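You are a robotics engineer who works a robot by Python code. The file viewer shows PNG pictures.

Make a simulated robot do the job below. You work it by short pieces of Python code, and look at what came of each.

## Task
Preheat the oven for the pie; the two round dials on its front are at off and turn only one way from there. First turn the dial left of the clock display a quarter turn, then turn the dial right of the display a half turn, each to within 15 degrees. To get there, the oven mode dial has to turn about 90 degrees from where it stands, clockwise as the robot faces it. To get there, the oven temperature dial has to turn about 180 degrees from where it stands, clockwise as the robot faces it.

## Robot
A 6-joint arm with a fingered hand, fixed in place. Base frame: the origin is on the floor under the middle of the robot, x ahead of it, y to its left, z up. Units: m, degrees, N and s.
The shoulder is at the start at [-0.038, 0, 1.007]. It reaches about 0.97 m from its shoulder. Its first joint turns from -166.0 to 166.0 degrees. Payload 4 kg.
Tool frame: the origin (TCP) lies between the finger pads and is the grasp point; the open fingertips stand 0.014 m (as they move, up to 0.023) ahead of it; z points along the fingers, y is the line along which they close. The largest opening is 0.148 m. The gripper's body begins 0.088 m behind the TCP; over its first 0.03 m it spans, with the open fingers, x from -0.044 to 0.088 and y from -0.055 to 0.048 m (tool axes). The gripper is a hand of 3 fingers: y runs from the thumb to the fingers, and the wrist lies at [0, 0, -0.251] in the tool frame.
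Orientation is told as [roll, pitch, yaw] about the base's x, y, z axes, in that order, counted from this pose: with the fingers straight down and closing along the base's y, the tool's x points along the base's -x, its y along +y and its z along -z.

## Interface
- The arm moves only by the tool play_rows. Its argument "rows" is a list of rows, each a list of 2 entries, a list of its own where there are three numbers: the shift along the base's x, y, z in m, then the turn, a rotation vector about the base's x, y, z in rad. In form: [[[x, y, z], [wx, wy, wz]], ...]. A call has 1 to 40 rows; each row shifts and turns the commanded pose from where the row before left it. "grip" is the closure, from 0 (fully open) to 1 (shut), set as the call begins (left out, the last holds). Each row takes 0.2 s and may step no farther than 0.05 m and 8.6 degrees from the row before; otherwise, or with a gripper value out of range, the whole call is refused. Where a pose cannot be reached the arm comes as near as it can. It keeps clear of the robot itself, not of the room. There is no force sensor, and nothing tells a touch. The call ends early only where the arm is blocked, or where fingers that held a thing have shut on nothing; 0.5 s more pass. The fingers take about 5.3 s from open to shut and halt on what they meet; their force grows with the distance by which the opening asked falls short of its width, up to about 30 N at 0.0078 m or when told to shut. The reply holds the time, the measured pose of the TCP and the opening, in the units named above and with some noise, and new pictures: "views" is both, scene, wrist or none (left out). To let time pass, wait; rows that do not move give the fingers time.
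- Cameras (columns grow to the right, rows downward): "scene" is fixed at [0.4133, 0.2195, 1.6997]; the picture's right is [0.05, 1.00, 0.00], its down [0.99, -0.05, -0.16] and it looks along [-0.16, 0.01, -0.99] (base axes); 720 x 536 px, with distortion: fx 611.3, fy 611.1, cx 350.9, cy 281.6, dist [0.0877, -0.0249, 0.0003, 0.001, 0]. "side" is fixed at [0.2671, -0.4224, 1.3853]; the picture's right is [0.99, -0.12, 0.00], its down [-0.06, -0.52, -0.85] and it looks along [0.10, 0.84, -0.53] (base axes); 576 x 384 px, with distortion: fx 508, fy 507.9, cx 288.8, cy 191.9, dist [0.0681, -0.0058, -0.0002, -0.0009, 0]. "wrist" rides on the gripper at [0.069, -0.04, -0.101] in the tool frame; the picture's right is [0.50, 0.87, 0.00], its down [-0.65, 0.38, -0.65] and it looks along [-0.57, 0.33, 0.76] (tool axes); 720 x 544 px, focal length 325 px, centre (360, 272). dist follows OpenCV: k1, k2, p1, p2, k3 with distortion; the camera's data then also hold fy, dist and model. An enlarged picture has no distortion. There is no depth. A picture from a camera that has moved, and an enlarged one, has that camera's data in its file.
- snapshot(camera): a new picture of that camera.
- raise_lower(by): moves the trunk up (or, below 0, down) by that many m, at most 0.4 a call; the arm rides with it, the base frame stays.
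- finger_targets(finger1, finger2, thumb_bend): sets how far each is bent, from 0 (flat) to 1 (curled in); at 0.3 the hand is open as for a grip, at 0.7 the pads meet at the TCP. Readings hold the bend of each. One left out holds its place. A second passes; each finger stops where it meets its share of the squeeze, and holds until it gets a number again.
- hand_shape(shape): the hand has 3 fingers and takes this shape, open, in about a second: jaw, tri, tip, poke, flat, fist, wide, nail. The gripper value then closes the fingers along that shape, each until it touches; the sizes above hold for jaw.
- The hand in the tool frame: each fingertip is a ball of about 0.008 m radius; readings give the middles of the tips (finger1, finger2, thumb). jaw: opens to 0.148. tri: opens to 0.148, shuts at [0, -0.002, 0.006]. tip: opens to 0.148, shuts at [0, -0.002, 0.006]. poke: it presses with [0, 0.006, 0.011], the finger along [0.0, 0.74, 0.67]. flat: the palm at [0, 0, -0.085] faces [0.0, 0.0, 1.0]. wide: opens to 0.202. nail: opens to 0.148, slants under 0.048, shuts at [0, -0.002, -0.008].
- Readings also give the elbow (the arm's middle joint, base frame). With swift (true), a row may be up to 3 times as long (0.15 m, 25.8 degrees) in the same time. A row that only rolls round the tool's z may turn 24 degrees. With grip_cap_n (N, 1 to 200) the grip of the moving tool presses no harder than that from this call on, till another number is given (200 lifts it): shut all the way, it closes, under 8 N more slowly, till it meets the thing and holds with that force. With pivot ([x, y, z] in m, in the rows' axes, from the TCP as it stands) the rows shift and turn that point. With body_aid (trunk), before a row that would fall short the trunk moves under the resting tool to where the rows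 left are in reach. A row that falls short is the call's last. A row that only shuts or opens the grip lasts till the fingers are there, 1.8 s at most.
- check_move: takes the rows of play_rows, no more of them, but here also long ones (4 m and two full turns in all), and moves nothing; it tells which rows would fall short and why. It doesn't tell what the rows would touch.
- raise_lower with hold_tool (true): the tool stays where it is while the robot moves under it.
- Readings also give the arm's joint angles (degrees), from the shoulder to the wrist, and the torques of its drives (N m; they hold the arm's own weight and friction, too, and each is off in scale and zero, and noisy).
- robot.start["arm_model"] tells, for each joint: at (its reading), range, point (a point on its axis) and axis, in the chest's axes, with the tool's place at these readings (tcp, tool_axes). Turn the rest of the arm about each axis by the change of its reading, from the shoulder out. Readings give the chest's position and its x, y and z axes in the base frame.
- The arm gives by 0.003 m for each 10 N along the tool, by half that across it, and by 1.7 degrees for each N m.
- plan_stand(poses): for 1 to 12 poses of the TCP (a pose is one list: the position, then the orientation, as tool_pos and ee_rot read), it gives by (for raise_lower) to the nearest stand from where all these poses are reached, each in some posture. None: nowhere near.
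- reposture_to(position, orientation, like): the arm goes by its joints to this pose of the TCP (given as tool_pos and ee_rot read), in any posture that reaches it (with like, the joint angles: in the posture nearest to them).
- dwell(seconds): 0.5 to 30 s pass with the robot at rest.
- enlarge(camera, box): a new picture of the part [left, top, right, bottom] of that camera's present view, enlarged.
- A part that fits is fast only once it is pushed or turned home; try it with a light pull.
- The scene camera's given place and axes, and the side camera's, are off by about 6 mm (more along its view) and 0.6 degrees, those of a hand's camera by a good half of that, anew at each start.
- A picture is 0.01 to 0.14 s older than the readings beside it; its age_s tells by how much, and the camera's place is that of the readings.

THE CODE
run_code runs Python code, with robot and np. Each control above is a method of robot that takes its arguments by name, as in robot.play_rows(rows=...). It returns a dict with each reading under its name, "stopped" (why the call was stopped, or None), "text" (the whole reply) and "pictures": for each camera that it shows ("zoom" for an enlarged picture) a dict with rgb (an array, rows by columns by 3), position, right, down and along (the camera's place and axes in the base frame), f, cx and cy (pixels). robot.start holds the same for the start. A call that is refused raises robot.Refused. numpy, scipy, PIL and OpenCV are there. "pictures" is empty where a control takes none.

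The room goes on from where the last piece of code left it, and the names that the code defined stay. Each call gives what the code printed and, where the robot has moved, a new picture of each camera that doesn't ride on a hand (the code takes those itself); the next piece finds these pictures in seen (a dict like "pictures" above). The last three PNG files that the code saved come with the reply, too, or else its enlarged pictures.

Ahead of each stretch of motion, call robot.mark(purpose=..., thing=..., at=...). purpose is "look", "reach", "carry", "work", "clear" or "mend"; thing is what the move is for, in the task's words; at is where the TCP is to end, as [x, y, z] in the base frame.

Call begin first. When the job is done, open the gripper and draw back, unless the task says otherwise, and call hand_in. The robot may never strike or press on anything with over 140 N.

Request:
begin()

```text
The code runs in /workdir/runs/start0.
clock: 0.0
tool_pos: [0.5442, 0.041, 0.9558]
ee_rot: [0.0, 0.0, 0.0]
grip_width: 0.1477
shape: jaw
bend: [0.3, 0.3, 0.3]
fingertips: [[0.0716, 0.0414, 0.0061], [-0.0713, 0.0405, 0.006], [-0.0001, -0.0819, 0.0062]]
joint angles: [-4.5, 23.9, 0.0, 75.5, -0.9, 69.4, -85.3]
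joint torques: [2.3, -20.02, -0.15, -7.66, -0.04, 0.04, -0.05]
elbow: [0.2089, 0.0161, 1.2945]
trunk travel left (down, up): [-0.156, 0.16]
chest position: [-0.0674, 0.0, 1.0135]
chest axes: [[0.981, 0.0004, -0.1938], [-0.0004, 1.0, 0.0], [0.1938, 0.0001, 0.981]]
at 0 s; pictures: scene, side
```

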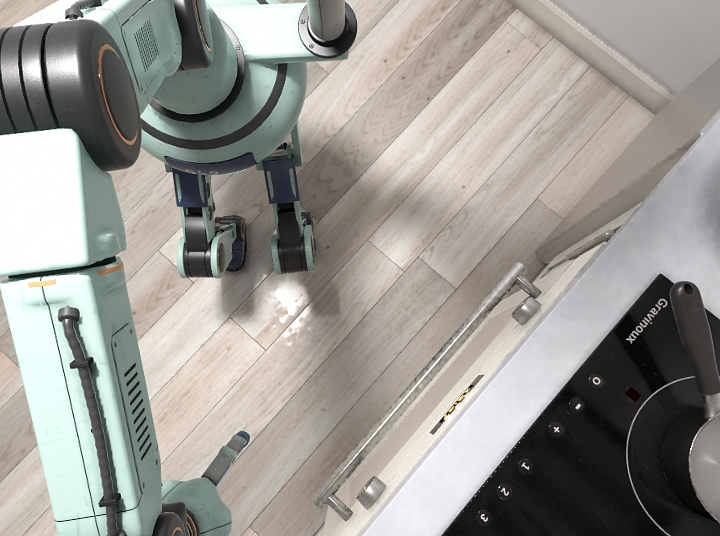

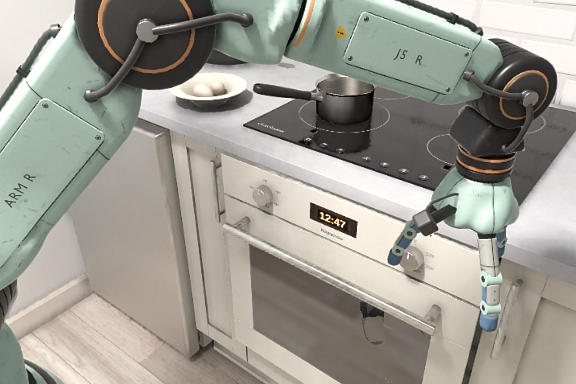

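```python
import numpy as np, json
from PIL import Image
print({k:v for k,v in robot.start.items() if k not in('pictures','text')})
for n,p in robot.start['pictures'].items():
    print(n,{k:v for k,v in p.items() if k!='rgb'})
Z={}
def zoom(name,cam,box,save=True):
    r=robot.enlarge(camera=cam,box=box); p=r['pictures']['zoom']; Z[name]=p
    if save: Image.fromarray(p['rgb']).save(name+'.png')
    print(name,p['rgb'].shape,{k:v for k,v in p.items() if k!='rgb'})
    return p
zoom('sideL','side',[232,168,296,224])
zoom('sideR','side',[382,230,446,286])
r=robot.snapshot(camera='wrist'); p=r['pictures']['wrist']; Z['w0']=p; Image.fromarray(p['rgb']).save('w0.png'); print({k:v for k,v in p.items() if k!='rgb'})
```

```text
{'stopped': None, 'clock': 0.0, 'tool_pos': [0.5442, 0.041, 0.9558], 'ee_rot': [0.0, 0.0, 0.0], 'grip_width': 0.1477, 'shape': 'jaw', 'bend': [0.3, 0.3, 0.3], 'fingertips': [[0.0716, 0.0414, 0.0061], [-0.0713, 0.0405, 0.006], [-0.0001, -0.0819, 0.0062]], 'joint angles': [-4.5, 23.9, 0.0, 75.5, -0.9, 69.4, -85.3], 'joint torques': [2.3, -20.02, -0.15, -7.66, -0.04, 0.04, -0.05], 'elbow': [0.2089, 0.0161, 1.2945], 'trunk travel left (down, up)': [-0.156, 0.16], 'chest position': [-0.0674, 0.0, 1.0135], 'chest axes': [[0.981, 0.0004, -0.1938], [-0.0004, 1.0, 0.0], [0.1938, 0.0001, 0.981]], 'arm_model': {'at': [-4.47, 23.91, 0.0, 75.5, -0.92, 69.44, -85.32], 'range': [[-164.0, 164.0], [-84.0, 118.0], [0.0, 0.0], [2.0, 147.0], [-164.0, 164.0], [-115.0, 115.0], [-172.0, 172.0]], 'point': [[0.03, 0.0, -0.1675], [0.03, 0.0, 0.0], [0.0754, 0.0035, 0.1027], [0.2159, 0.0145, 0.3269], [0.3309, 0.0235, 0.3463], [0.562, 0.0416, 0.3079], [0.5756, 0.0416, 0.2392]], 'axis': [[0.0, 0.0, -1.0], [-0.0779, 0.997, 0.0], [0.0, 0.0, 0.0], [-0.0779, 0.997, 0.0], [0.9836, 0.0769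, -0.1634], [-0.0805, 0.9966, -0.0159], [0.194, 0.0, -0.981]], 'slides': [False, False, False, False, False, False, False], 'tcp': [0.6107, 0.0416, 0.062], 'tool_axes': [[-0.981, -0.0004, -0.194], [-0.0004, 1.0, 0.0], [0.194, 0.0, -0.981]]}}
scene {'position': array([0.4133, 0.2195, 1.6997]), 'right': array([0.051 , 0.9987, 0.    ]), 'down': array([ 0.9854, -0.0503, -0.1627]), 'along': array([-0.1625,  0.0083, -0.9867]), 'f': 611.3, 'cx': 350.9, 'cy': 281.6, 'fy': 611.1, 'dist': array([ 0.0877, -0.0249,  0.0003,  0.001 ,  0.    ]), 'model': 'radial', 'age_s': 0.023}
wrist {'position': array([0.4746, 0.0019, 1.0552]), 'right': array([-0.5002,  0.8659,  0.0019]), 'down': array([0.6558, 0.3774, 0.6538]), 'along': array([ 0.5655,  0.3283, -0.7567]), 'f': 324.7, 'cx': 360.0, 'cy': 272.0, 'age_s': 0.033}
side {'position': array([ 0.2671, -0.4224,  1.3853]), 'right': array([ 0.9927, -0.121 ,  0.    ]), 'down': array([-0.0638, -0.5236, -0.8495]), 'along': array([ 0.1028,  0.8433, -0.5275]), 'f': 508.0, 'cx': 288.8, 'cy': 191.9, 'fy': 507.9, 'dist': array([ 0.0681, -0.0058, -0.0002, -0.0009,  0.    ]), 'model': 'radial', 'age_s': 0.025}
sideL (384, 576, 3) {'position': array([ 0.2671, -0.4224,  1.3853]), 'right': array([ 0.9927, -0.121 ,  0.    ]), 'down': array([-0.0638, -0.5236, -0.8495]), 'along': array([ 0.1028,  0.8433, -0.5275]), 'f': 3483.1, 'cx': 457.7, 'cy': 163.6, 'age_s': 0.025}
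sideR (384, 576, 3) {'position': array([ 0.2671, -0.4224,  1.3853]), 'right': array([ 0.9927, -0.121 ,  0.    ]), 'down': array([-0.0638, -0.5236, -0.8495]), 'along': array([ 0.1028,  0.8433, -0.5275]), 'f': 3493.1, 'cx': -568.5, 'cy': -260.7, 'age_s': 0.025}
{'position': array([0.4746, 0.0019, 1.0552]), 'right': array([-0.5002,  0.8659,  0.0019]), 'down': array([0.6558, 0.3774, 0.6538]), 'along': array([ 0.5655,  0.3283, -0.7567]), 'f': 324.7, 'cx': 360.0, 'cy': 272.0, 'age_s': 0.033}
at 0 s; pictures: sideL.png, sideR.png, w0.png
```

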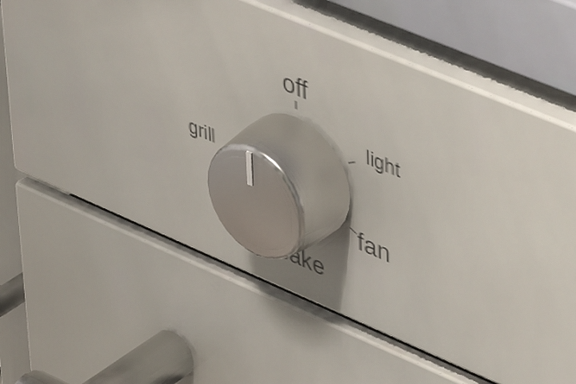

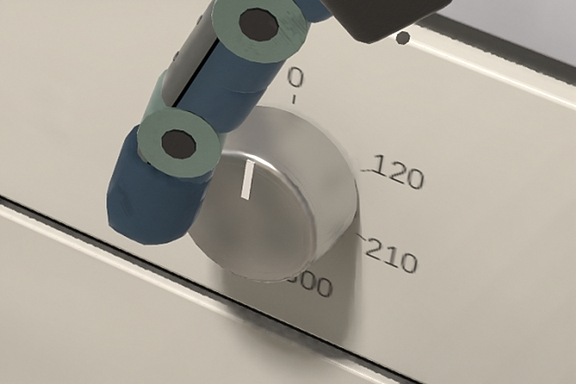

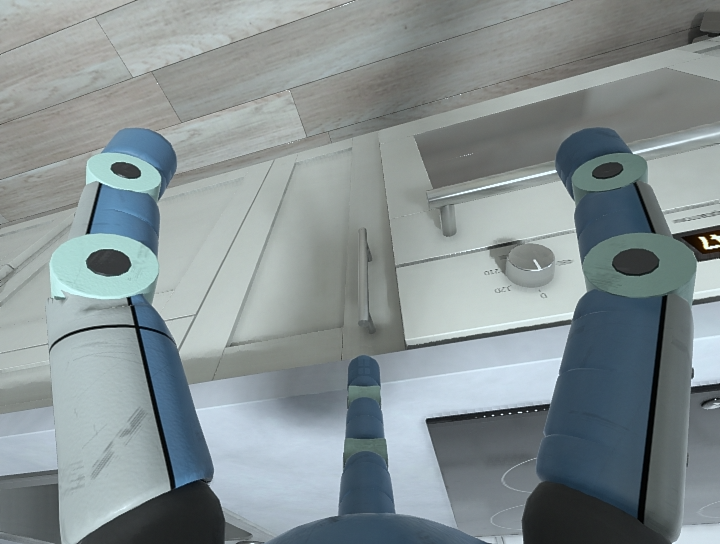

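```python
zoom('scL','scene',[478,265,578,345])
zoom('scR','scene',[315,455,415,535])
zoom('wR','wrist',[475,225,585,310])
```

```text
scL (540, 720, 3) {'position': array([0.4133, 0.2195, 1.6997]), 'right': array([0.051 , 0.9987, 0.    ]), 'down': array([ 0.9854, -0.0503, -0.1627]), 'along': array([-0.1625,  0.0083, -0.9867]), 'f': 4142.2, 'cx': -828.6, 'cy': 112.3, 'age_s': 0.023}
scR (540, 720, 3) {'position': array([0.4133, 0.2195, 1.6997]), 'right': array([0.051 , 0.9987, 0.    ]), 'down': array([ 0.9854, -0.0503, -0.1627]), 'along': array([-0.1625,  0.0083, -0.9867]), 'f': 4243.7, 'cx': 263.2, 'cy': -1194.7, 'age_s': 0.023}
wR (544, 720, 3) {'position': array([0.4746, 0.0019, 1.0552]), 'right': array([-0.5002,  0.8659,  0.0019]), 'down': array([0.6558, 0.3774, 0.6538]), 'along': array([ 0.5655,  0.3283, -0.7567]), 'f': 2078.1, 'cx': -728.0, 'cy': 300.8, 'age_s': 0.033}
at 0 s; pictures: scL.png, scR.png, wR.png
```

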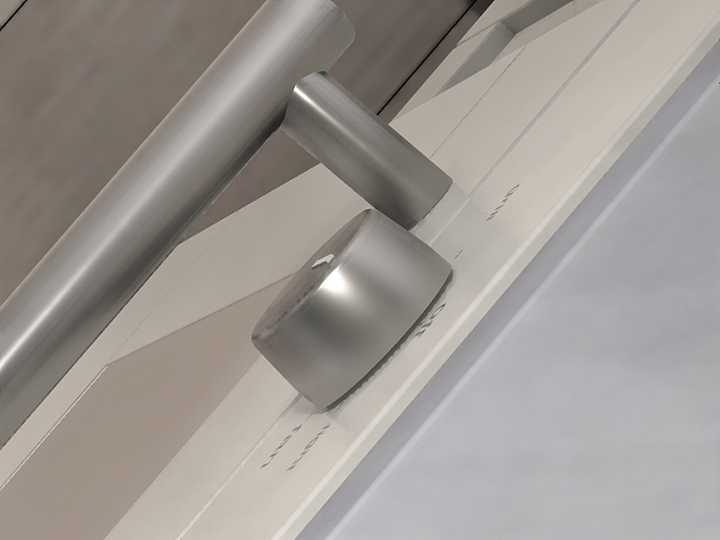

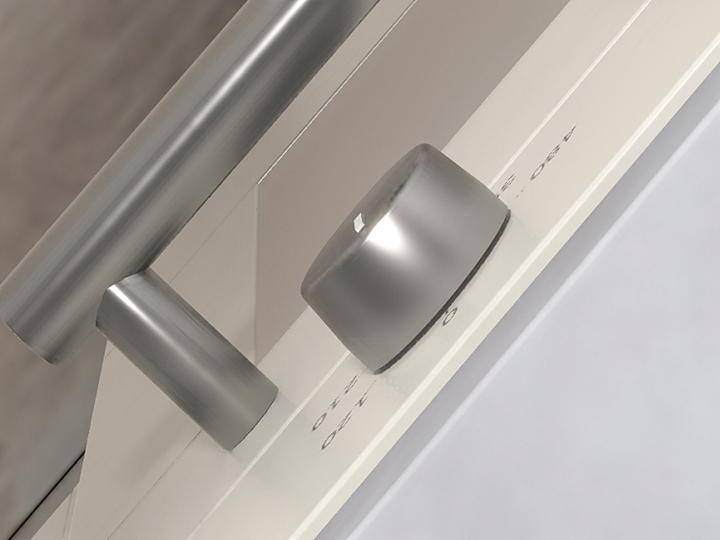

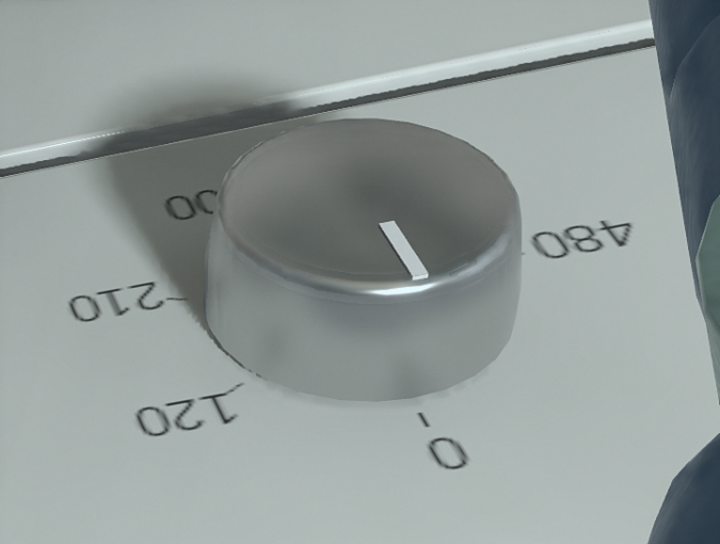

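```python
import cv2
def ray(p,uv):
    u,v=uv
    if 'dist' in p:
        K=np.array([[p['f'],0,p['cx']],[0,p['fy'],p['cy']],[0,0,1]])
        x,y=cv2.undistortPoints(np.array([[[u,v]]],float),K,np.array(p['dist']))[0,0]
    else: x,y=(u-p['cx'])/p['f'],(v-p['cy'])/p['f']
    d=np.array(p['along'])+x*np.array(p['right'])+y*np.array(p['down'])
    return np.array(p['position']),d/np.linalg.norm(d)
def tri(obs):
    A=np.zeros((3,3));b=np.zeros(3);R=[]
    for n,uv in obs:
        o,d=ray(Z[n],uv);M=np.eye(3)-np.outer(d,d);A+=M;b+=M@o;R.append((o,M))
    X=np.linalg.solve(A,b)
    return X,[round(np.linalg.norm(M@(X-o)),4) for o,M in R]
def proj(p,X):
    X=np.atleast_2d(X)-p['position']
    c=np.stack([X@p['right'],X@p['down'],X@p['along']],1)
    x=c[:,0]/c[:,2];y=c[:,1]/c[:,2]
    if 'dist' in p:
        k1,k2,p1,p2,k3=p['dist'];r2=x*x+y*y;s=1+k1*r2+k2*r2**2
        x,y=x*s+2*p1*x*y+p2*(r2+2*x*x),y*s+p1*(r2+2*y*y)+2*p2*x*y
    return np.stack([p['cx']+p['f']*x,p['cy']+p.get('fy',p['f'])*y],1)
np.set_printoptions(precision=4,suppress=True)
pts={'Lmark':[('sideL',(249.5,168)),('scL',(323,260))],
'off':[('sideL',(295,86)),('scL',(432,320))],
'grill':[('sideL',(202,131)),('scL',(503,203))],
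'light':[('sideL',(383,164)),('scL',(309,447))],
'fan':[('sideL',(374,247)),('scL',(283,447))],
'Rmark':[('sideR',(247.5,179)),('scR',(359,222)),('wR',(403,250))],
'0':[('sideR',(295,77)),('scR',(451,317)),('wR',(448,454))],
'120':[('sideR',(399,173)),('scR',(345,423)),('wR',(187,415))],
'210':[('sideR',(392,257)),('scR',(335,403)),('wR',(117,302))],
'480':[('scR',(553,153)),('wR',(582,240))]}
for k,o in pts.items():
    print(k,*tri(o))
    if len(o)==3:
        for i,j in((0,1),(0,2),(1,2)): print('    ',o[i][0],o[j][0],*tri([o[i],o[j]]))
zoom('scAll','scene',[290,220,690,535])
zoom('sideAll','side',[200,140,500,340])
zoom('wAll','wrist',[380,120,720,376])
```

```text
Lmark [0.3134 0.4683 0.8311] [np.float64(0.0008), np.float64(0.0008)]
off [0.329  0.4845 0.8492] [np.float64(0.0009), np.float64(0.0009)]
grill [0.3014 0.5117 0.8188] [np.float64(0.0011), np.float64(0.0011)]
light [0.3529 0.4607 0.8343] [np.float64(0.0008), np.float64(0.0008)]
fan [0.3503 0.4639 0.8026] [np.float64(0.0009), np.float64(0.0009)]
Rmark [0.5535 0.2313 0.8315] [np.float64(0.0012), np.float64(0.0004), np.float64(0.0015)]
     sideR scR [0.5526 0.2313 0.8316] [np.float64(0.0004), np.float64(0.0004)]
     sideR wR [0.5586 0.2438 0.8201] [np.float64(0.001), np.float64(0.001)]
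     scR wR [0.554  0.231  0.8315] [np.float64(0.0009), np.float64(0.0009)]
0 [0.5689 0.2476 0.8498] [np.float64(0.0013), np.float64(0.0004), np.float64(0.0017)]
     sideR scR [0.5681 0.2478 0.8497] [np.float64(0.0005), np.float64(0.0005)]
     sideR wR [0.5856 0.2869 0.8177] [np.float64(0.0006), np.float64(0.0006)]
     scR wR [0.5695 0.2474 0.85  ] [np.float64(0.001), np.float64(0.001)]
120 [0.5903 0.2263 0.834 ] [np.float64(0.001), np.float64(0.0003), np.float64(0.0013)]
     sideR scR [0.5897 0.2265 0.8338] [np.float64(0.0004), np.float64(0.0004)]
     sideR wR [0.5915 0.2283 0.8322] [np.float64(0.0012), np.float64(0.0012)]
     scR wR [0.5908 0.2262 0.8342] [np.float64(0.0008), np.float64(0.0008)]
210 [0.5918 0.2247 0.808 ] [np.float64(0.001), np.float64(0.0004), np.float64(0.0014)]
     sideR scR [0.5912 0.2249 0.8078] [np.float64(0.0003), np.float64(0.0003)]
     sideR wR [0.5928 0.2262 0.8065] [np.float64(0.0012), np.float64(0.0012)]
     scR wR [0.5923 0.2246 0.8081] [np.float64(0.0009), np.float64(0.0009)]
480 [0.5456 0.271  0.8137] [np.float64(0.001), np.float64(0.001)]
scAll (540, 720, 3) {'position': array([0.4133, 0.2195, 1.6997]), 'right': array([0.051 , 0.9987, 0.    ]), 'down': array([ 0.9854, -0.0503, -0.1627]), 'along': array([-0.1625,  0.0083, -0.9867]), 'f': 1060.4, 'cx': 125.9, 'cy': 106.6, 'age_s': 0.023}
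sideAll (384, 576, 3) {'position': array([ 0.2671, -0.4224,  1.3853]), 'right': array([ 0.9927, -0.121 ,  0.    ]), 'down': array([-0.0638, -0.5236, -0.8495]), 'along': array([ 0.1028,  0.8433, -0.5275]), 'f': 980.2, 'cx': 171.7, 'cy': 99.9, 'age_s': 0.025}
wAll (544, 720, 3) {'position': array([0.4746, 0.0019, 1.0552]), 'right': array([-0.5002,  0.8659,  0.0019]), 'down': array([0.6558, 0.3774, 0.6538]), 'along': array([ 0.5655,  0.3283, -0.7567]), 'f': 687.6, 'cx': -42.4, 'cy': 322.8, 'age_s': 0.033}
at 0 s; pictures: scAll.png, sideAll.png, wAll.png
```

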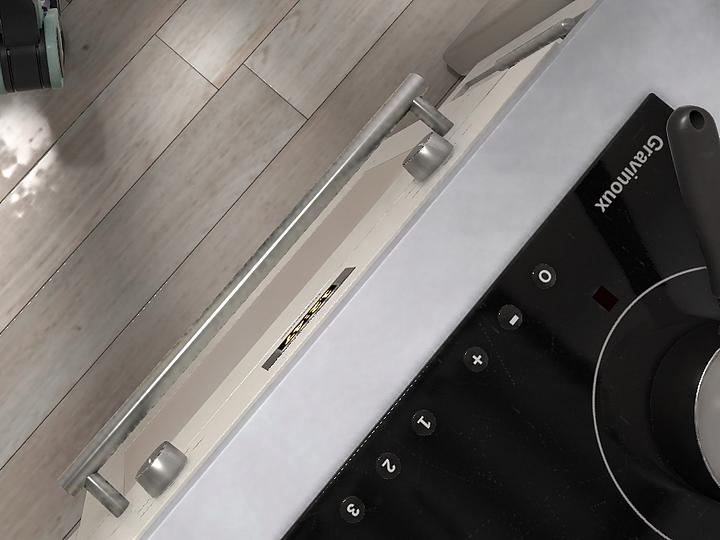

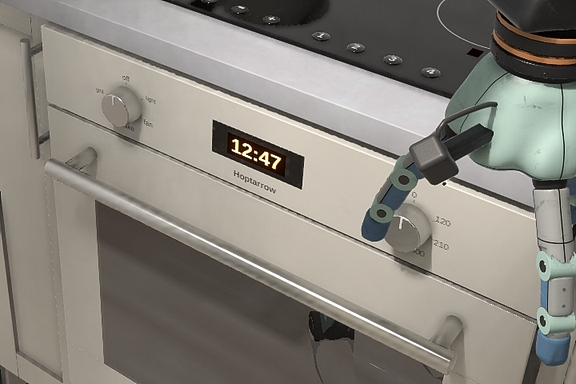

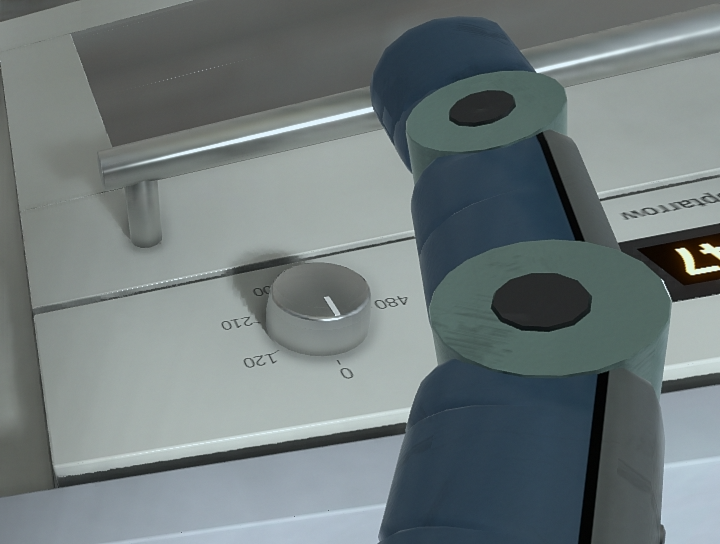

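```python
P={k:tri(o)[0] for k,o in pts.items()}
pl=np.array([P[k] for k in('off','grill','light','fan','0','120','210','480')])
c=pl.mean(0);u,s,vt=np.linalg.svd(pl[:,:2]-c[:2]);e=vt[0]*np.sign(vt[0,0])
eR=np.array([*e,0]); n=np.array([-e[1],e[0],0]); up=np.array([0,0,1.])
print(eR,n,np.degrees(np.arctan2(n[1],n[0])),(pl-c)@n)
O=c.copy();O[2]=0
def ov(X): X=np.array(X)-O; return np.array([X@eR,X@n,X@up]).T
for k in P: print(k,ov(P[k]))
def onplane(name,uv,d):
    o,r=ray(Z[name],uv); t=(d-(o-O)@n)/(r@n); return o+t*r
d=-0.0228
for nm,l in {'sideL':[(249,151),(250,185),(208,180),(303,228),(275,257),(238,146)],'sideR':[(250,160),(245,198),(314,240),(265,281),(188,225)],'wR':[(420,277),(387,223),(218,205),(520,205),(360,119),(385,290)]}.items():
    for uv in l: print(nm,uv,ov(onplane(nm,uv,d)))
for k,o in {'hL':[('scAll',(419,78)),('sideAll',(49,166))],'hR':[('scAll',(69,490)),('sideAll',(451,364)),('wAll',(102,170))],'postR':[('scAll',(121,510)),('sideAll',(455,327)),('wAll',(146,238))]}.items():
    X,r=tri(o);print(k,ov(X),r)
```

```text
[ 0.7115 -0.7027  0.    ] [0.7027 0.7115 0.    ] 45.35358784652281 [-0.0001 -0.0001 -0.0002  0.0003  0.     -0.0001 -0.0002  0.0003]
Lmark [-0.1751 -0.0225  0.8311]
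off [-0.1753 -0.0001  0.8492]
grill [-0.2141 -0.0001  0.8188]
light [-0.1416 -0.0002  0.8343]
fan [-0.1457  0.0003  0.8026]
Rmark [ 0.1623 -0.0225  0.8315]
0 [0.1618 0.     0.8498]
120 [ 0.192  -0.0001  0.834 ]
210 [ 0.1942 -0.0002  0.808 ]
480 [0.1288 0.0003 0.8137]
sideL (249, 151) [-0.1759 -0.0228  0.8371]
sideL (250, 185) [-0.176  -0.0228  0.825 ]
sideL (208, 180) [-0.1931 -0.0228  0.8202]
sideL (303, 228) [-0.1554 -0.0228  0.8177]
sideL (275, 257) [-0.1669 -0.0228  0.8026]
sideL (238, 146) [-0.1803 -0.0228  0.8372]
sideR (250, 160) [ 0.161  -0.0228  0.8372]
sideR (245, 198) [ 0.1612 -0.0228  0.8252]
sideR (314, 240) [ 0.1806 -0.0228  0.8215]
sideR (265, 281) [ 0.1698 -0.0228  0.8026]
sideR (188, 225) [ 0.1474 -0.0228  0.8094]
wR (420, 277) [ 0.1642 -0.0228  0.8385]
wR (387, 223) [ 0.1639 -0.0228  0.8268]
wR (218, 205) [ 0.1832 -0.0228  0.8162]
wR (520, 205) [ 0.1471 -0.0228  0.8284]
wR (360, 119) [ 0.1588 -0.0228  0.8037]
wR (385, 290) [ 0.1692 -0.0228  0.8397]
hL [-0.2518 -0.0505  0.7281] [np.float64(0.001), np.float64(0.001)]
hR [ 0.2386 -0.0472  0.7238] [np.float64(0.0012), np.float64(0.0017), np.float64(0.0014)]
postR [ 0.221  -0.0007  0.7247] [np.float64(0.0004), np.float64(0.0014), np.float64(0.0016)]
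at 0 s; pictures: none, as the robot has not moved
```

```python
def W(a,b,z): return O+a*eR+b*n+z*up
def circ(a,b,z,r): 
    t=np.linspace(0,2*np.pi,60); return np.array([W(a+r*np.sin(x),b,z+r*np.cos(x)) for x in t])
def overlay(name,curves):
    im=Z[name]['rgb'].copy()
    for cv_ in curves:
        q=proj(Z[name],cv_); cv2.polylines(im,[np.round(q*16).astype(np.int32)],False,(255,0,0),1,cv2.LINE_AA,4)
    return im
aL,aR,zc=-0.1752,0.1622,0.8200
cl=[circ(aL,-0.0215,zc,0.0187),circ(aL,-0.001,zc,0.0205)];cr=[circ(aR,-0.0215,zc+.0004,0.0187),circ(aR,-0.001,zc+.0004,0.0205)]
Image.fromarray(np.hstack([overlay('sideL',cl),overlay('sideR',cr)])).save('o1.png')
Image.fromarray(np.hstack([overlay('scL',cl),overlay('scR',cr)])).save('o2.png')
Image.fromarray(overlay('wR',cr)).save('o3.png')
print(W(aL,-.0215,zc),W(aR,-.0215,zc), ov(robot.start['tool_pos']))
```

```text
[0.314  0.4691 0.82  ] [0.5541 0.232  0.82  ] [ 0.2894 -0.1644  0.9558]
at 0 s; pictures: o1.png, o2.png, o3.png
```

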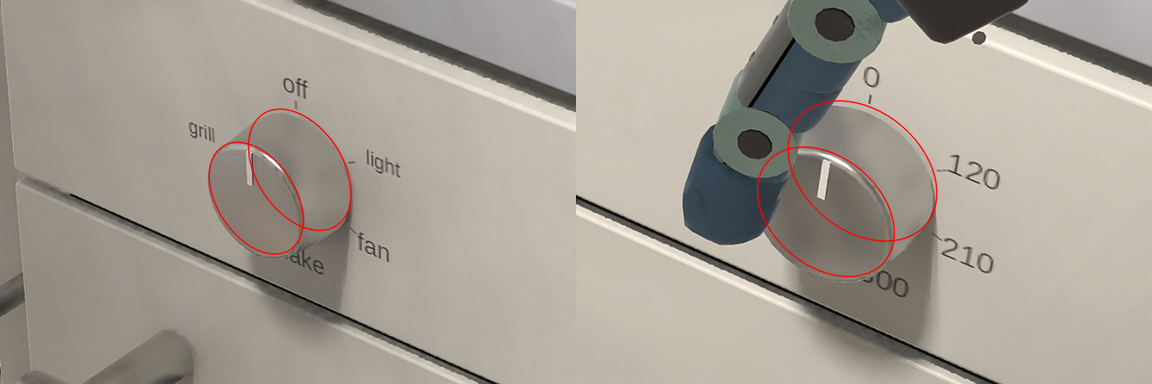

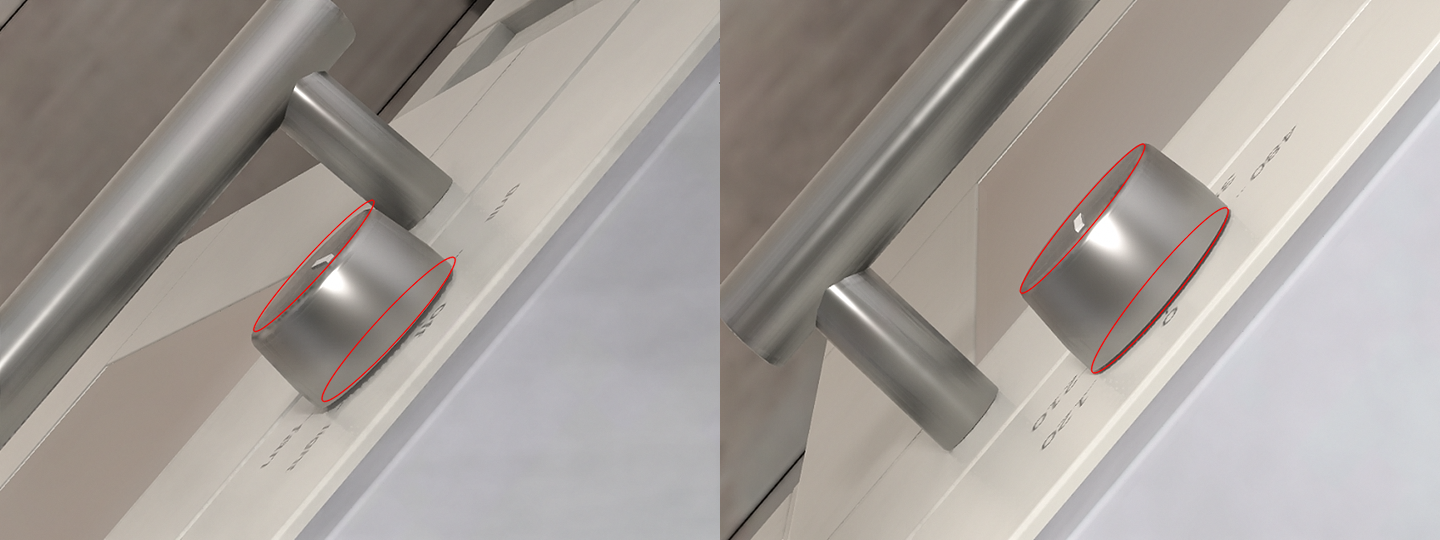

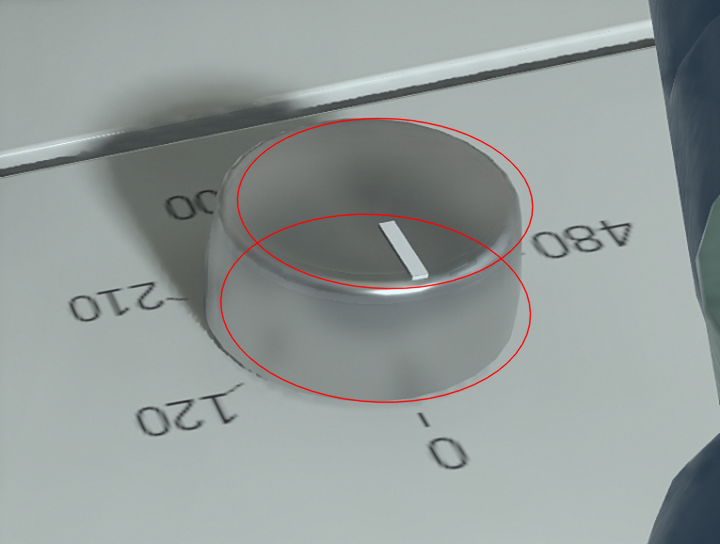

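```python
from scipy.spatial.transform import Rotation as Rot
from scipy.optimize import least_squares
am=robot.start['arm_model']
q0=np.array(am['at']);rng=np.array(am['range'])
def chest(r): return np.array(r['chest position']),np.array(r['chest axes']).T
def fk(q,r=robot.start,allp=False):
    R=np.eye(3);t=np.zeros(3);ps=[]
    for i in range(7):
        p=np.array(am['point'][i]);a=np.array(am['axis'][i])
        ps.append(R@p+t)
        if np.linalg.norm(a)<.5: continue
        Ri=Rot.from_rotvec(a/np.linalg.norm(a)*np.radians(q[i]-q0[i])).as_matrix()
        t=t+R@(p-Ri@p);R=R@Ri
    cp,cR=chest(r)
    pos=cp+cR@(R@np.array(am['tcp'])+t);Rt=Rot.from_matrix(cR@R@np.array(am['tool_axes']).T).as_matrix()
    return (pos,Rt,[cp+cR@p for p in ps]) if allp else (pos,Rt)
R0=np.diag([-1.,1,-1])
def R_of(e): return Rot.from_euler('xyz',e,degrees=True).as_matrix()@R0
def e_of(R): return Rot.from_matrix(R@R0.T).as_euler('xyz',degrees=True)
idx=[0,1,3,4,5,6]
def ik(p,R,qi,r=robot.start):
    def f(x):
        q=np.zeros(7);q[idx]=x;pp,RR=fk(q,r)
        return np.r_[pp-p,0.3*Rot.from_matrix(RR@R.T).as_rotvec()]
    s=least_squares(f,np.array(qi,float)[idx],xtol=1e-12,ftol=1e-12,gtol=1e-12);q=np.zeros(7);q[idx]=s.x
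    return q,np.linalg.norm(s.fun)
def Rd(roll):
    x=-up;z=n;y=np.cross(z,x)
    return Rot.from_rotvec(n*np.radians(roll)).as_matrix()@np.stack([x,y,z],1)
print(fk(q0))
for a,nm in((aL,'L'),(0,'mid'),(aR,'R')):
    for b in(-0.12,-0.08,-0.05,-0.02):
        q,err=ik(W(a,b,zc),Rd(0),[-50,50,0,130,0,-80,-85])
        print(nm,b,q.round(1),round(err,5),'elbow',ov(fk(q,allp=True)[2][3]))
print(robot.plan_stand(poses=[list(W(a,b,zc))+list(e_of(Rd(ro))) for a,b,ro in((aL,-.08,-30),(aL,-.02,-30),(aL,-.02,60),(0,-.07,60),(aR,-.08,30),(aR,-.02,30),(aR,-.02,210))])['text'])
```

```text
(array([0.5437, 0.0419, 0.956 ]), array([[-1.    , -0.0008,  0.0002],
       [-0.0008,  1.    ,  0.    ],
       [-0.0002,  0.    , -1.    ]]))
L -0.12 [ -57.4   56.2    0.   141.8   12.7 -115.4  -94.1] 0.0 elbow [-0.1434 -0.2561  1.1466]
L -0.08 [ -55.9   54.1    0.   136.2   10.4 -108.   -96.1] 0.0 elbow [-0.1321 -0.2593  1.1574]
L -0.05 [ -55.    53.2    0.   131.8    9.3 -102.8  -97.2] 0.0 elbow [-0.1259 -0.2606  1.1617]
L -0.02 [-54.2  52.9   0.  127.1   8.4 -97.8 -98. ] 0.0 elbow [-0.1213 -0.2609  1.1633]
mid -0.12 [ -20.3   50.9    0.   140.9  -26.8 -108.5 -103.4] 0.0 elbow [ 0.0616 -0.2934  1.1533]
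mid -0.08 [ -23.4   49.6    0.   135.5  -22.8 -102.5 -100. ] 0.0 elbow [ 0.0453 -0.2899  1.1622]
mid -0.05 [-25.3  49.2   0.  131.1 -20.6 -98.1 -98.1] 0.0 elbow [ 0.0357 -0.2874  1.1655]
mid -0.02 [-26.9  49.2   0.  126.4 -18.8 -93.7 -96.6] 0.0 elbow [ 0.0275 -0.2845  1.1662]
R -0.12 [  2.5  47.9   0.  126.1 -47.9 -93.9 -93.5] 0.0 elbow [ 0.1555 -0.3728  1.1675]
R -0.08 [ -1.7  48.2   0.  121.4 -43.7 -90.3 -90.7] 0.0 elbow [ 0.1405 -0.3563  1.166 ]
R -0.05 [ -4.5  48.6   0.  117.4 -41.  -87.3 -88.8] 0.0 elbow [ 0.1304 -0.3453  1.1632]
R -0.02 [ -7.   49.4   0.  113.2 -38.7 -84.2 -87.1] 0.0 elbow [ 0.1212 -0.3352  1.1591]
by: 0.0
at 0 s; pictures: scene, side
```

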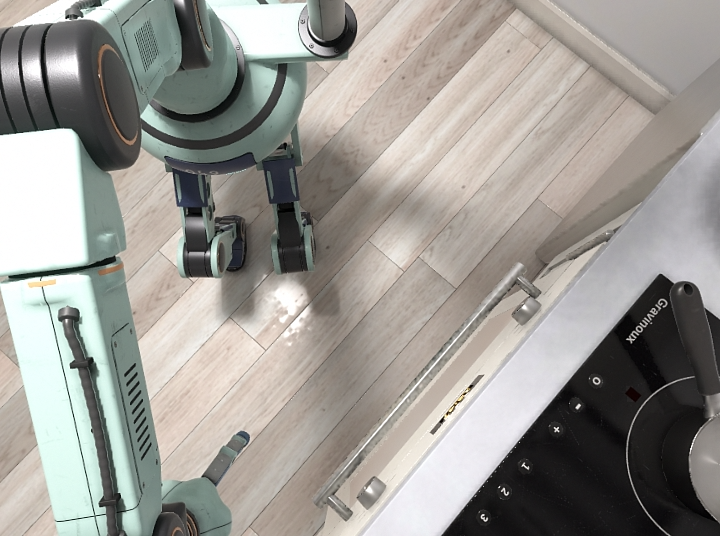

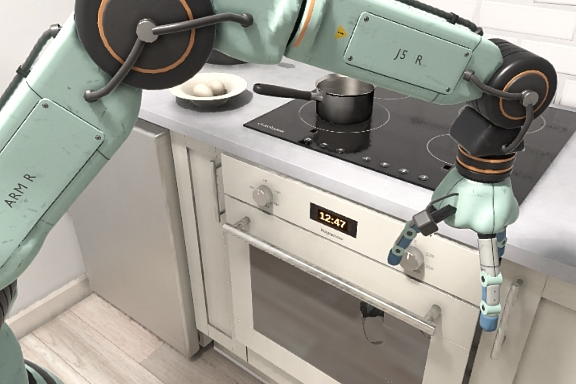

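```python
qs=np.array(robot.start['joint angles'])
rollL=-30
qg,_=ik(W(aL,-.075,zc),Rd(rollL),[-55,54,0,136,10,-108,-126])
print(qg)
for s in np.linspace(0,1,11):
    q=qs+(qg-qs)*s;p,R=fk(q)
    print(round(s,1),ov(p),'z',np.array([R[:,2]@eR,R[:,2]@n,R[2,2]]))
# straight line with slerp
ps=np.array(robot.start['tool_pos']);Rs=R_of(robot.start['ee_rot']);pg=W(aL,-.075,zc);Rg=Rd(rollL)
rv=Rot.from_matrix(Rg@Rs.T).as_rotvec();print(np.degrees(np.linalg.norm(rv)))
q=qs.copy()
for s in np.linspace(0,1,21):
    p=ps+(pg-ps)*s;R=Rot.from_rotvec(rv*s).as_matrix()@Rs
    q,err=ik(p,R,q);print(round(s,2),q.round(1),ov(p),round(err,4))
# counter edge
for nm,uv in(('scAll',(400,262)),('sideAll',(300,97))):
    o,d=ray(Z[nm],uv);print(nm,[ov(o+d*(z-o[2])/d[2]) for z in(.88,.9,.92)])
```

```text
[ -55.7271   53.9293    0.      135.5266   10.2156 -107.1446 -126.3167]
0.0 [ 0.2883 -0.1637  0.9561] z [ 0.0004  0.0011 -1.    ]
0.1 [ 0.2629 -0.0992  0.8954] z [ 0.0617  0.1448 -0.9875]
0.2 [ 0.2247 -0.0437  0.8443] z [ 0.1044  0.2915 -0.9508]
0.3 [ 0.177  -0.0003  0.8035] z [ 0.1314  0.4344 -0.8911]
0.4 [0.1234 0.0295 0.7737] z [ 0.1455  0.568  -0.8101]
0.5 [0.0671 0.0447 0.7549] z [ 0.1488  0.6884 -0.7099]
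0.6 [0.0109 0.0455 0.7471] z [ 0.1419  0.7928 -0.5927]
0.7 [-0.0428  0.0326  0.7503] z [ 0.1246  0.8788 -0.4607]
0.8 [-0.0924  0.0072  0.764 ] z [ 0.0958  0.9439 -0.3161]
0.9 [-0.1367 -0.0291  0.7875] z [ 0.0544  0.9854 -0.1615]
1.0 [-0.1752 -0.075   0.82  ] z [-0.  1.  0.]
111.93616879332319
0.0 [ -4.4  24.    0.   75.4  -0.9  69.5 -85.4] [ 0.2894 -0.1644  0.9558] 0.0
0.05 [ -6.5  19.3   0.   84.8  -1.2  60.1 -86. ] [ 0.2662 -0.1599  0.949 ] 0.0
0.1 [ -8.7  15.3   0.   93.2  -1.7  51.  -86.4] [ 0.243  -0.1554  0.9422] 0.0
0.15 [-11.1  11.8   0.  100.8  -2.7  42.1 -86.4] [ 0.2197 -0.151   0.9354] 0.0
0.2 [-13.7   9.    0.  107.8  -4.4  33.3 -85.5] [ 0.1965 -0.1465  0.9286] 0.0
0.25 [-16.3   6.8   0.  114.2  -7.9  24.6 -82.9] [ 0.1733 -0.142   0.9218] 0.0
0.3 [-19.2   5.3   0.  120.1 -15.7  16.  -75.9] [ 0.15   -0.1376  0.9151] 0.0
0.35 [-22.2   4.4   0.  125.5 -41.1   8.4 -51.3] [ 0.1268 -0.1331  0.9083] 0.0
0.4 [ -25.3    4.4    0.   130.4 -113.5    7.5   20.3] [ 0.1036 -0.1286  0.9015] 0.0
0.45 [ -28.5    5.3    0.   134.7 -146.    15.1   52.1] [ 0.0803 -0.1241  0.8947] 0.0
0.5 [ -31.8    7.     0.   138.5 -155.4   24.5   60.8] [ 0.0571 -0.1197  0.8879] 0.0
0.55 [ -35.     9.8    0.   141.5 -159.4   34.5   64.1] [ 0.0339 -0.1152  0.8811] 0.0
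0.6 [ -38.2   13.5    0.   143.8 -161.4   44.6   65.4] [ 0.0106 -0.1107  0.8743] 0.0
0.65 [ -41.3   17.9    0.   145.4 -162.6   54.7   65.8] [-0.0126 -0.1063  0.8675] 0.0
0.7 [ -44.2   23.     0.   146.1 -163.4   64.5   65.6] [-0.0358 -0.1018  0.8607] 0.0
0.75 [ -46.8   28.5    0.   146.1 -163.9   73.8   64.9] [-0.059  -0.0973  0.8539] 0.0
0.8 [ -49.2   34.1    0.   145.2 -164.5   82.4   63.7] [-0.0823 -0.0929  0.8472] 0.0
0.85 [ -51.3   39.5    0.   143.6 -165.2   90.    62. ] [-0.1055 -0.0884  0.8404] 0.0
0.9 [ -53.1   44.7    0.   141.4 -166.2   96.7   59.8] [-0.1287 -0.0839  0.8336] 0.0
0.95 [ -54.5   49.5    0.   138.7 -167.7  102.4   57. ] [-0.152  -0.0795  0.8268] 0.0
1.0 [ -55.7   53.9    0.   135.5 -169.8  107.1   53.7] [-0.1752 -0.075   0.82  ] 0.0
scAll [array([-0.0797,  0.0174,  0.88  ]), array([-0.076 ,  0.0138,  0.9   ]), array([-0.0723,  0.0102,  0.92  ])]
sideAll [array([0.0167, 0.0365, 0.88  ]), array([0.0326, 0.0078, 0.9   ]), array([ 0.0485, -0.021 ,  0.92  ])]
at 0 s; pictures: none, as the robot has not moved
```

```python
def ikpos(p,q,r=robot.start):
    q=np.array(q,float)
    def f(x):
        qq=q.copy();qq[[0,1,3]]=x;return fk(qq,r)[0]-p
    s=least_squares(f,q[[0,1,3]],xtol=1e-12,ftol=1e-12,gtol=1e-12);q[[0,1,3]]=s.x;return q
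def rows_from(poses):
    return [[list(map(float,b[0]-a[0])),list(map(float,Rot.from_matrix(b[1]@a[1].T).as_rotvec()))] for a,b in zip(poses[:-1],poses[1:])]
def ease(N,k=3):
    w=np.array([min(1,(i+1)/k,(N-i)/k) for i in range(N)]);return np.r_[0,np.cumsum(w)/w.sum()]
poses=[];q=qs.copy();p00=fk(qs)[0]
for s in ease(22):
    q[4:]=qs[4:]+(qg[4:]-qs[4:])*s
    p=p00+(pg-p00)*s+np.sin(np.pi*s)*np.array([0,0,0.025])
    q=ikpos(p,q);pp,R,js=fk(q,allp=True);poses.append((pp,R))
    hand=np.array([[.079,.049,.014],[-.079,.049,.014],[0,-.09,.014],[.09,-.055,-.1]])
    print(round(s,2),q.round(1),ov(pp),'max b open hand',ov(pp+hand@R.T)[:,1].max().round(3),'wrist',ov(js[5]))
poses[0]=(ps,Rs)
rows=rows_from(poses)
print(max(np.linalg.norm(r[0]) for r in rows),np.degrees(max(np.linalg.norm(r[1]) for r in rows)))
print(robot.check_move(rows=rows)['text'])
```

```text
0.0 [ -4.5  23.9   0.   75.5  -0.9  69.4 -85.3] [ 0.2883 -0.1637  0.9561] max b open hand -0.073 wrist [ 0.2881 -0.164   1.2067]
0.02 [ -5.1  22.2   0.   78.6  -0.7  66.5 -86. ] [ 0.2806 -0.1622  0.9551] max b open hand -0.071 wrist [ 0.277  -0.1686  1.2057]
0.05 [ -6.3  19.    0.   84.5  -0.3  60.6 -87.4] [ 0.2651 -0.1593  0.9532] max b open hand -0.067 wrist [ 0.2549 -0.1781  1.2029]
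0.1 [ -8.2  14.6   0.   92.8   0.2  51.7 -89.4] [ 0.2419 -0.1548  0.9502] max b open hand -0.061 wrist [ 0.2221 -0.1933  1.1971]
0.15 [-10.2  10.8   0.  100.5   0.8  42.9 -91.5] [ 0.2188 -0.1504  0.947 ] max b open hand -0.057 wrist [ 0.1903 -0.209   1.1891]
0.2 [-12.4   7.5   0.  107.6   1.3  34.1 -93.5] [ 0.1956 -0.146   0.9436] max b open hand -0.053 wrist [ 0.1596 -0.2248  1.1788]
0.25 [-14.7   4.8   0.  114.1   1.9  25.3 -95.6] [ 0.1724 -0.1415  0.9397] max b open hand -0.051 wrist [ 0.1304 -0.2401  1.1664]
0.3 [-17.1   2.8   0.  120.1   2.4  16.4 -97.6] [ 0.1492 -0.1371  0.9355] max b open hand -0.049 wrist [ 0.1028 -0.2546  1.152 ]
0.35 [-19.6   1.6   0.  125.5   3.    7.6 -99.7] [ 0.1261 -0.1327  0.9307] max b open hand -0.047 wrist [ 0.0768 -0.2679  1.136 ]
0.4 [ -22.3    1.1    0.   130.3    3.5   -1.2 -101.7] [ 0.1029 -0.1282  0.9254] max b open hand -0.047 wrist [ 0.0525 -0.2798  1.1186]
0.45 [ -25.1    1.5    0.   134.6    4.1  -10.  -103.8] [ 0.0797 -0.1238  0.9195] max b open hand -0.047 wrist [ 0.0297 -0.2903  1.1001]
0.5 [ -28.     2.8    0.   138.2    4.7  -18.9 -105.8] [ 0.0565 -0.1194  0.913 ] max b open hand -0.047 wrist [ 0.0081 -0.2992  1.0808]
0.55 [ -31.     5.     0.   141.2    5.2  -27.7 -107.9] [ 0.0334 -0.1149  0.9059] max b open hand -0.047 wrist [-0.0122 -0.3067  1.0608]
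0.6 [ -34.     7.9    0.   143.5    5.8  -36.5 -109.9] [ 0.0102 -0.1105  0.8982] max b open hand -0.048 wrist [-0.0317 -0.3128  1.0402]
0.65 [ -37.    11.6    0.   145.3    6.3  -45.4 -112. ] [-0.013  -0.1061  0.8899] max b open hand -0.049 wrist [-0.0505 -0.3177  1.0188]
0.7 [ -40.    16.1    0.   146.3    6.9  -54.2 -114. ] [-0.0362 -0.1016  0.881 ] max b open hand -0.05 wrist [-0.0687 -0.3217  0.9966]
0.75 [ -43.    21.2    0.   146.7    7.4  -63.  -116.1] [-0.0593 -0.0972  0.8717] max b open hand -0.052 wrist [-0.0865 -0.3247  0.9733]
0.8 [ -45.8   26.8    0.   146.4    8.   -71.8 -118.1] [-0.0825 -0.0927  0.8619] max b open hand -0.053 wrist [-0.104  -0.3271  0.9483]
0.85 [ -48.5   33.     0.   145.3    8.5  -80.7 -120.2] [-0.1057 -0.0883  0.8518] max b open hand -0.055 wrist [-0.1214 -0.3286  0.9213]
0.9 [ -51.1   39.6    0.   143.3    9.1  -89.5 -122.2] [-0.1289 -0.0839  0.8413] max b open hand -0.057 wrist [-0.1389 -0.3293  0.8916]
0.95 [ -53.5   46.5    0.   140.1    9.7  -98.3 -124.3] [-0.152  -0.0794  0.8307] max b open hand -0.059 wrist [-0.1566 -0.3286  0.8582]
0.98 [ -55.    51.4    0.   137.3   10.  -104.2 -125.6] [-0.1675 -0.0765  0.8236] max b open hand -0.06 wrist [-0.1689 -0.327   0.8333]
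1.0 [ -55.7   53.9    0.   135.5   10.2 -107.1 -126.3] [-0.1752 -0.075   0.82  ] max b open hand -0.061 wrist [-0.1752 -0.3257  0.8199]
0.025874276483526124 6.224820214798908
every row is in reach
fingertips at the last pose, as now bent (base frame): [[0.28, 0.435, 0.737], [0.229, 0.485, 0.86], [0.33, 0.385, 0.86]]
at 0 s; pictures: scene, side
```

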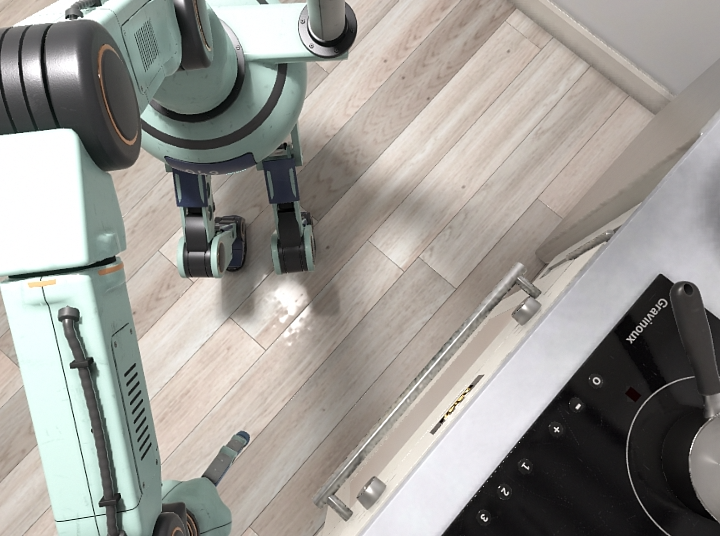

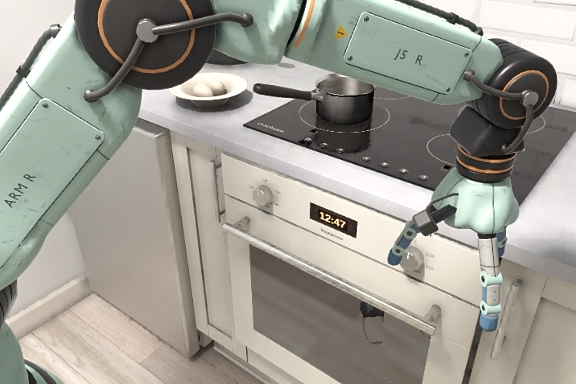

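```python
rollL=-45
pg=W(aL,-.072,zc);Rg=Rd(rollL)
qg,_=ik(pg,Rg,[-55,54,0,136,10,-108,-140])
poses=[];q=qs.copy();Q=[]
for s in ease(22):
    q[4:]=qs[4:]+(qg[4:]-qs[4:])*s
    q=ikpos(ps+(pg-ps)*s,q);poses.append(fk(q));Q.append(q.copy())
poses[0]=(ps,Rs)
rows=rows_from(poses);print(np.array(Q)[:,3].max())
chk=robot.check_move(rows=rows)['text'];print(chk)
def show(r):
    print(r['text']); R=R_of(r['ee_rot']); print('oven coords',ov(r['tool_pos']),'z axis',np.array([R[:,2]@eR,R[:,2]@n,R[2,2]]),'roll',np.degrees(Rot.from_matrix(R@Rd(0).T).as_rotvec()@n))
def snap(name,cam='wrist'):
    p=robot.snapshot(camera=cam)['pictures'][cam];Z[name]=p;Image.fromarray(p['rgb']).save(name+'.png');return p
if chk.startswith('every row'):
    robot.mark(purpose='reach',thing='oven mode dial (left of the clock display)',at=list(map(float,W(aL,-.024,zc))))
    r=robot.play_rows(rows=rows,grip=0.54);show(r);cmd=poses[-1]
    snap('w1')
```

```text
145.5888943515642
every row is in reach
fingertips at the last pose, as now bent (base frame): [[0.297, 0.423, 0.74], [0.226, 0.493, 0.841], [0.323, 0.397, 0.877]]
clock: 4.9
tool_pos: [0.2799, 0.4335, 0.8194]
ee_rot: [-89.8, -45.2, 135.2]
grip_width: 0.0685
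shape: jaw
bend: [0.52, 0.52, 0.51]
fingertips: [[0.0372, 0.0216, 0.0065], [-0.0361, 0.0209, 0.0056], [0.0001, -0.0421, 0.0065]]
joint angles: [-55.8, 53.7, 0.0, 135.2, 10.2, -106.4, -141.4]
joint torques: [-0.18, -17.43, 0.27, -0.32, -0.06, -1.1, -0.09]
elbow: [0.1789, 0.2683, 1.1583]
joints allow a turn about the tool's z of: [310.0, -30.0]
trunk travel left (down, up): [-0.156, 0.16]
chest position: [-0.0674, -0.0001, 1.0136]
chest axes: [[0.9811, 0.0001, -0.1938], [0.0, 1.0, 0.0002], [0.1938, -0.0001, 0.9811]]
oven coords [-0.1744 -0.0708  0.8194] z axis [ 0.0002  1.     -0.0025] roll -44.799787900225816
at 5 s; pictures: scene, side, w1.png
```

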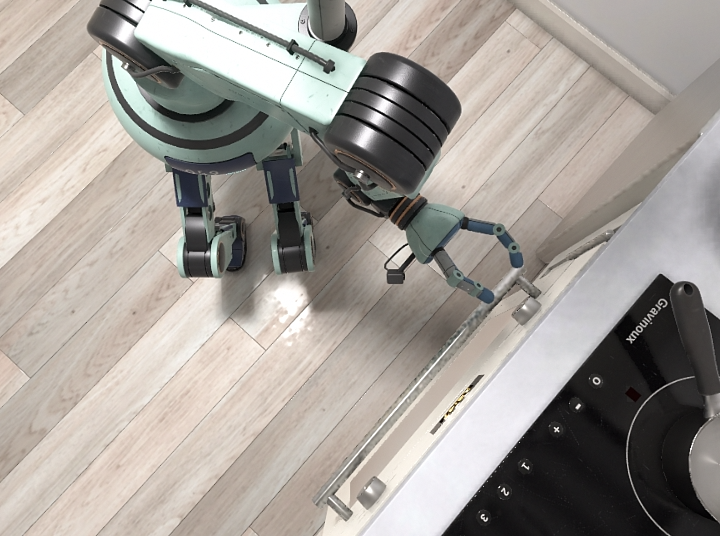

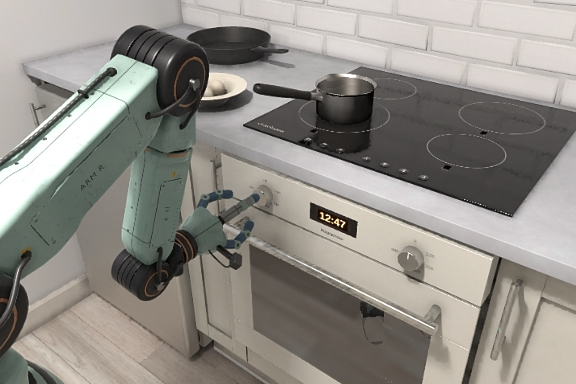

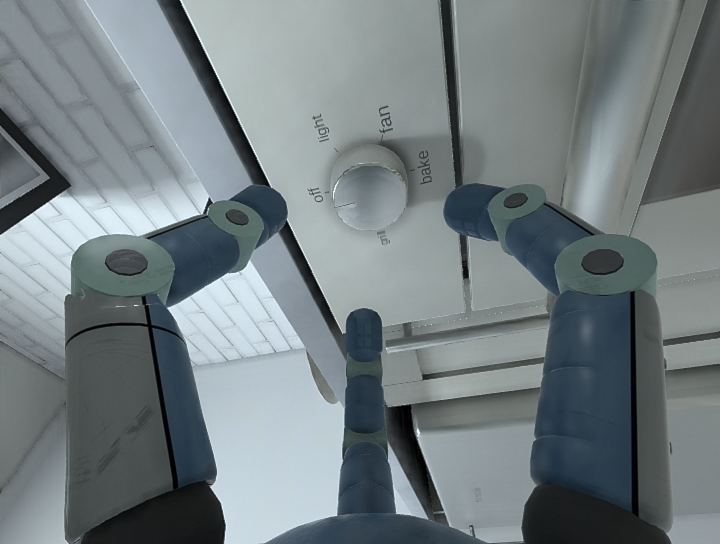

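```python
zoom('wL1','wrist',[270,95,470,255],save=False)
Image.fromarray(overlay('wL1',cl)).save('o1.png')
zoom('scL1','scene',[440,210,570,335],save=False)
zoom('sdL1','side',[190,165,300,255],save=False)
def tipsW(r):
    R=R_of(r['ee_rot']);return np.array(r['tool_pos'])+np.array(r['fingertips'])@R.T
def ball(p,X,rad=.008):
    t=np.linspace(0,2*np.pi,30);return np.array([X+rad*(np.cos(x)*p['right']+np.sin(x)*p['down']) for x in t])
for nm,f in(('scL1','o2.png'),('sdL1','o3.png')):
    Image.fromarray(overlay(nm,cl+[ball(Z[nm],X) for X in tipsW(r)])).save(f)
```

```text
wL1 (544, 720, 3) {'position': array([0.2613, 0.3062, 0.7979]), 'right': array([-0.1873,  0.1821, -0.9653]), 'down': array([-0.9789,  0.047 ,  0.1988]), 'along': array([0.0815, 0.9821, 0.1696]), 'f': 1104.0, 'cx': 326.0, 'cy': 601.8, 'age_s': 0.02}
scL1 (540, 720, 3) {'position': array([0.4133, 0.2195, 1.6997]), 'right': array([0.051 , 0.9987, 0.    ]), 'down': array([ 0.9854, -0.0503, -0.1627]), 'along': array([-0.1625,  0.0083, -0.9867]), 'f': 2648.5, 'cx': -301.7, 'cy': 309.3, 'age_s': 0.043}
sdL1 (384, 576, 3) {'position': array([ 0.2671, -0.4224,  1.3853]), 'right': array([ 0.9927, -0.121 ,  0.    ]), 'down': array([-0.0638, -0.5236, -0.8495]), 'along': array([ 0.1028,  0.8433, -0.5275]), 'f': 2168.0, 'cx': 474.1, 'cy': 114.8, 'age_s': 0.045}
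at 5 s; pictures: o1.png, o2.png, o3.png
```

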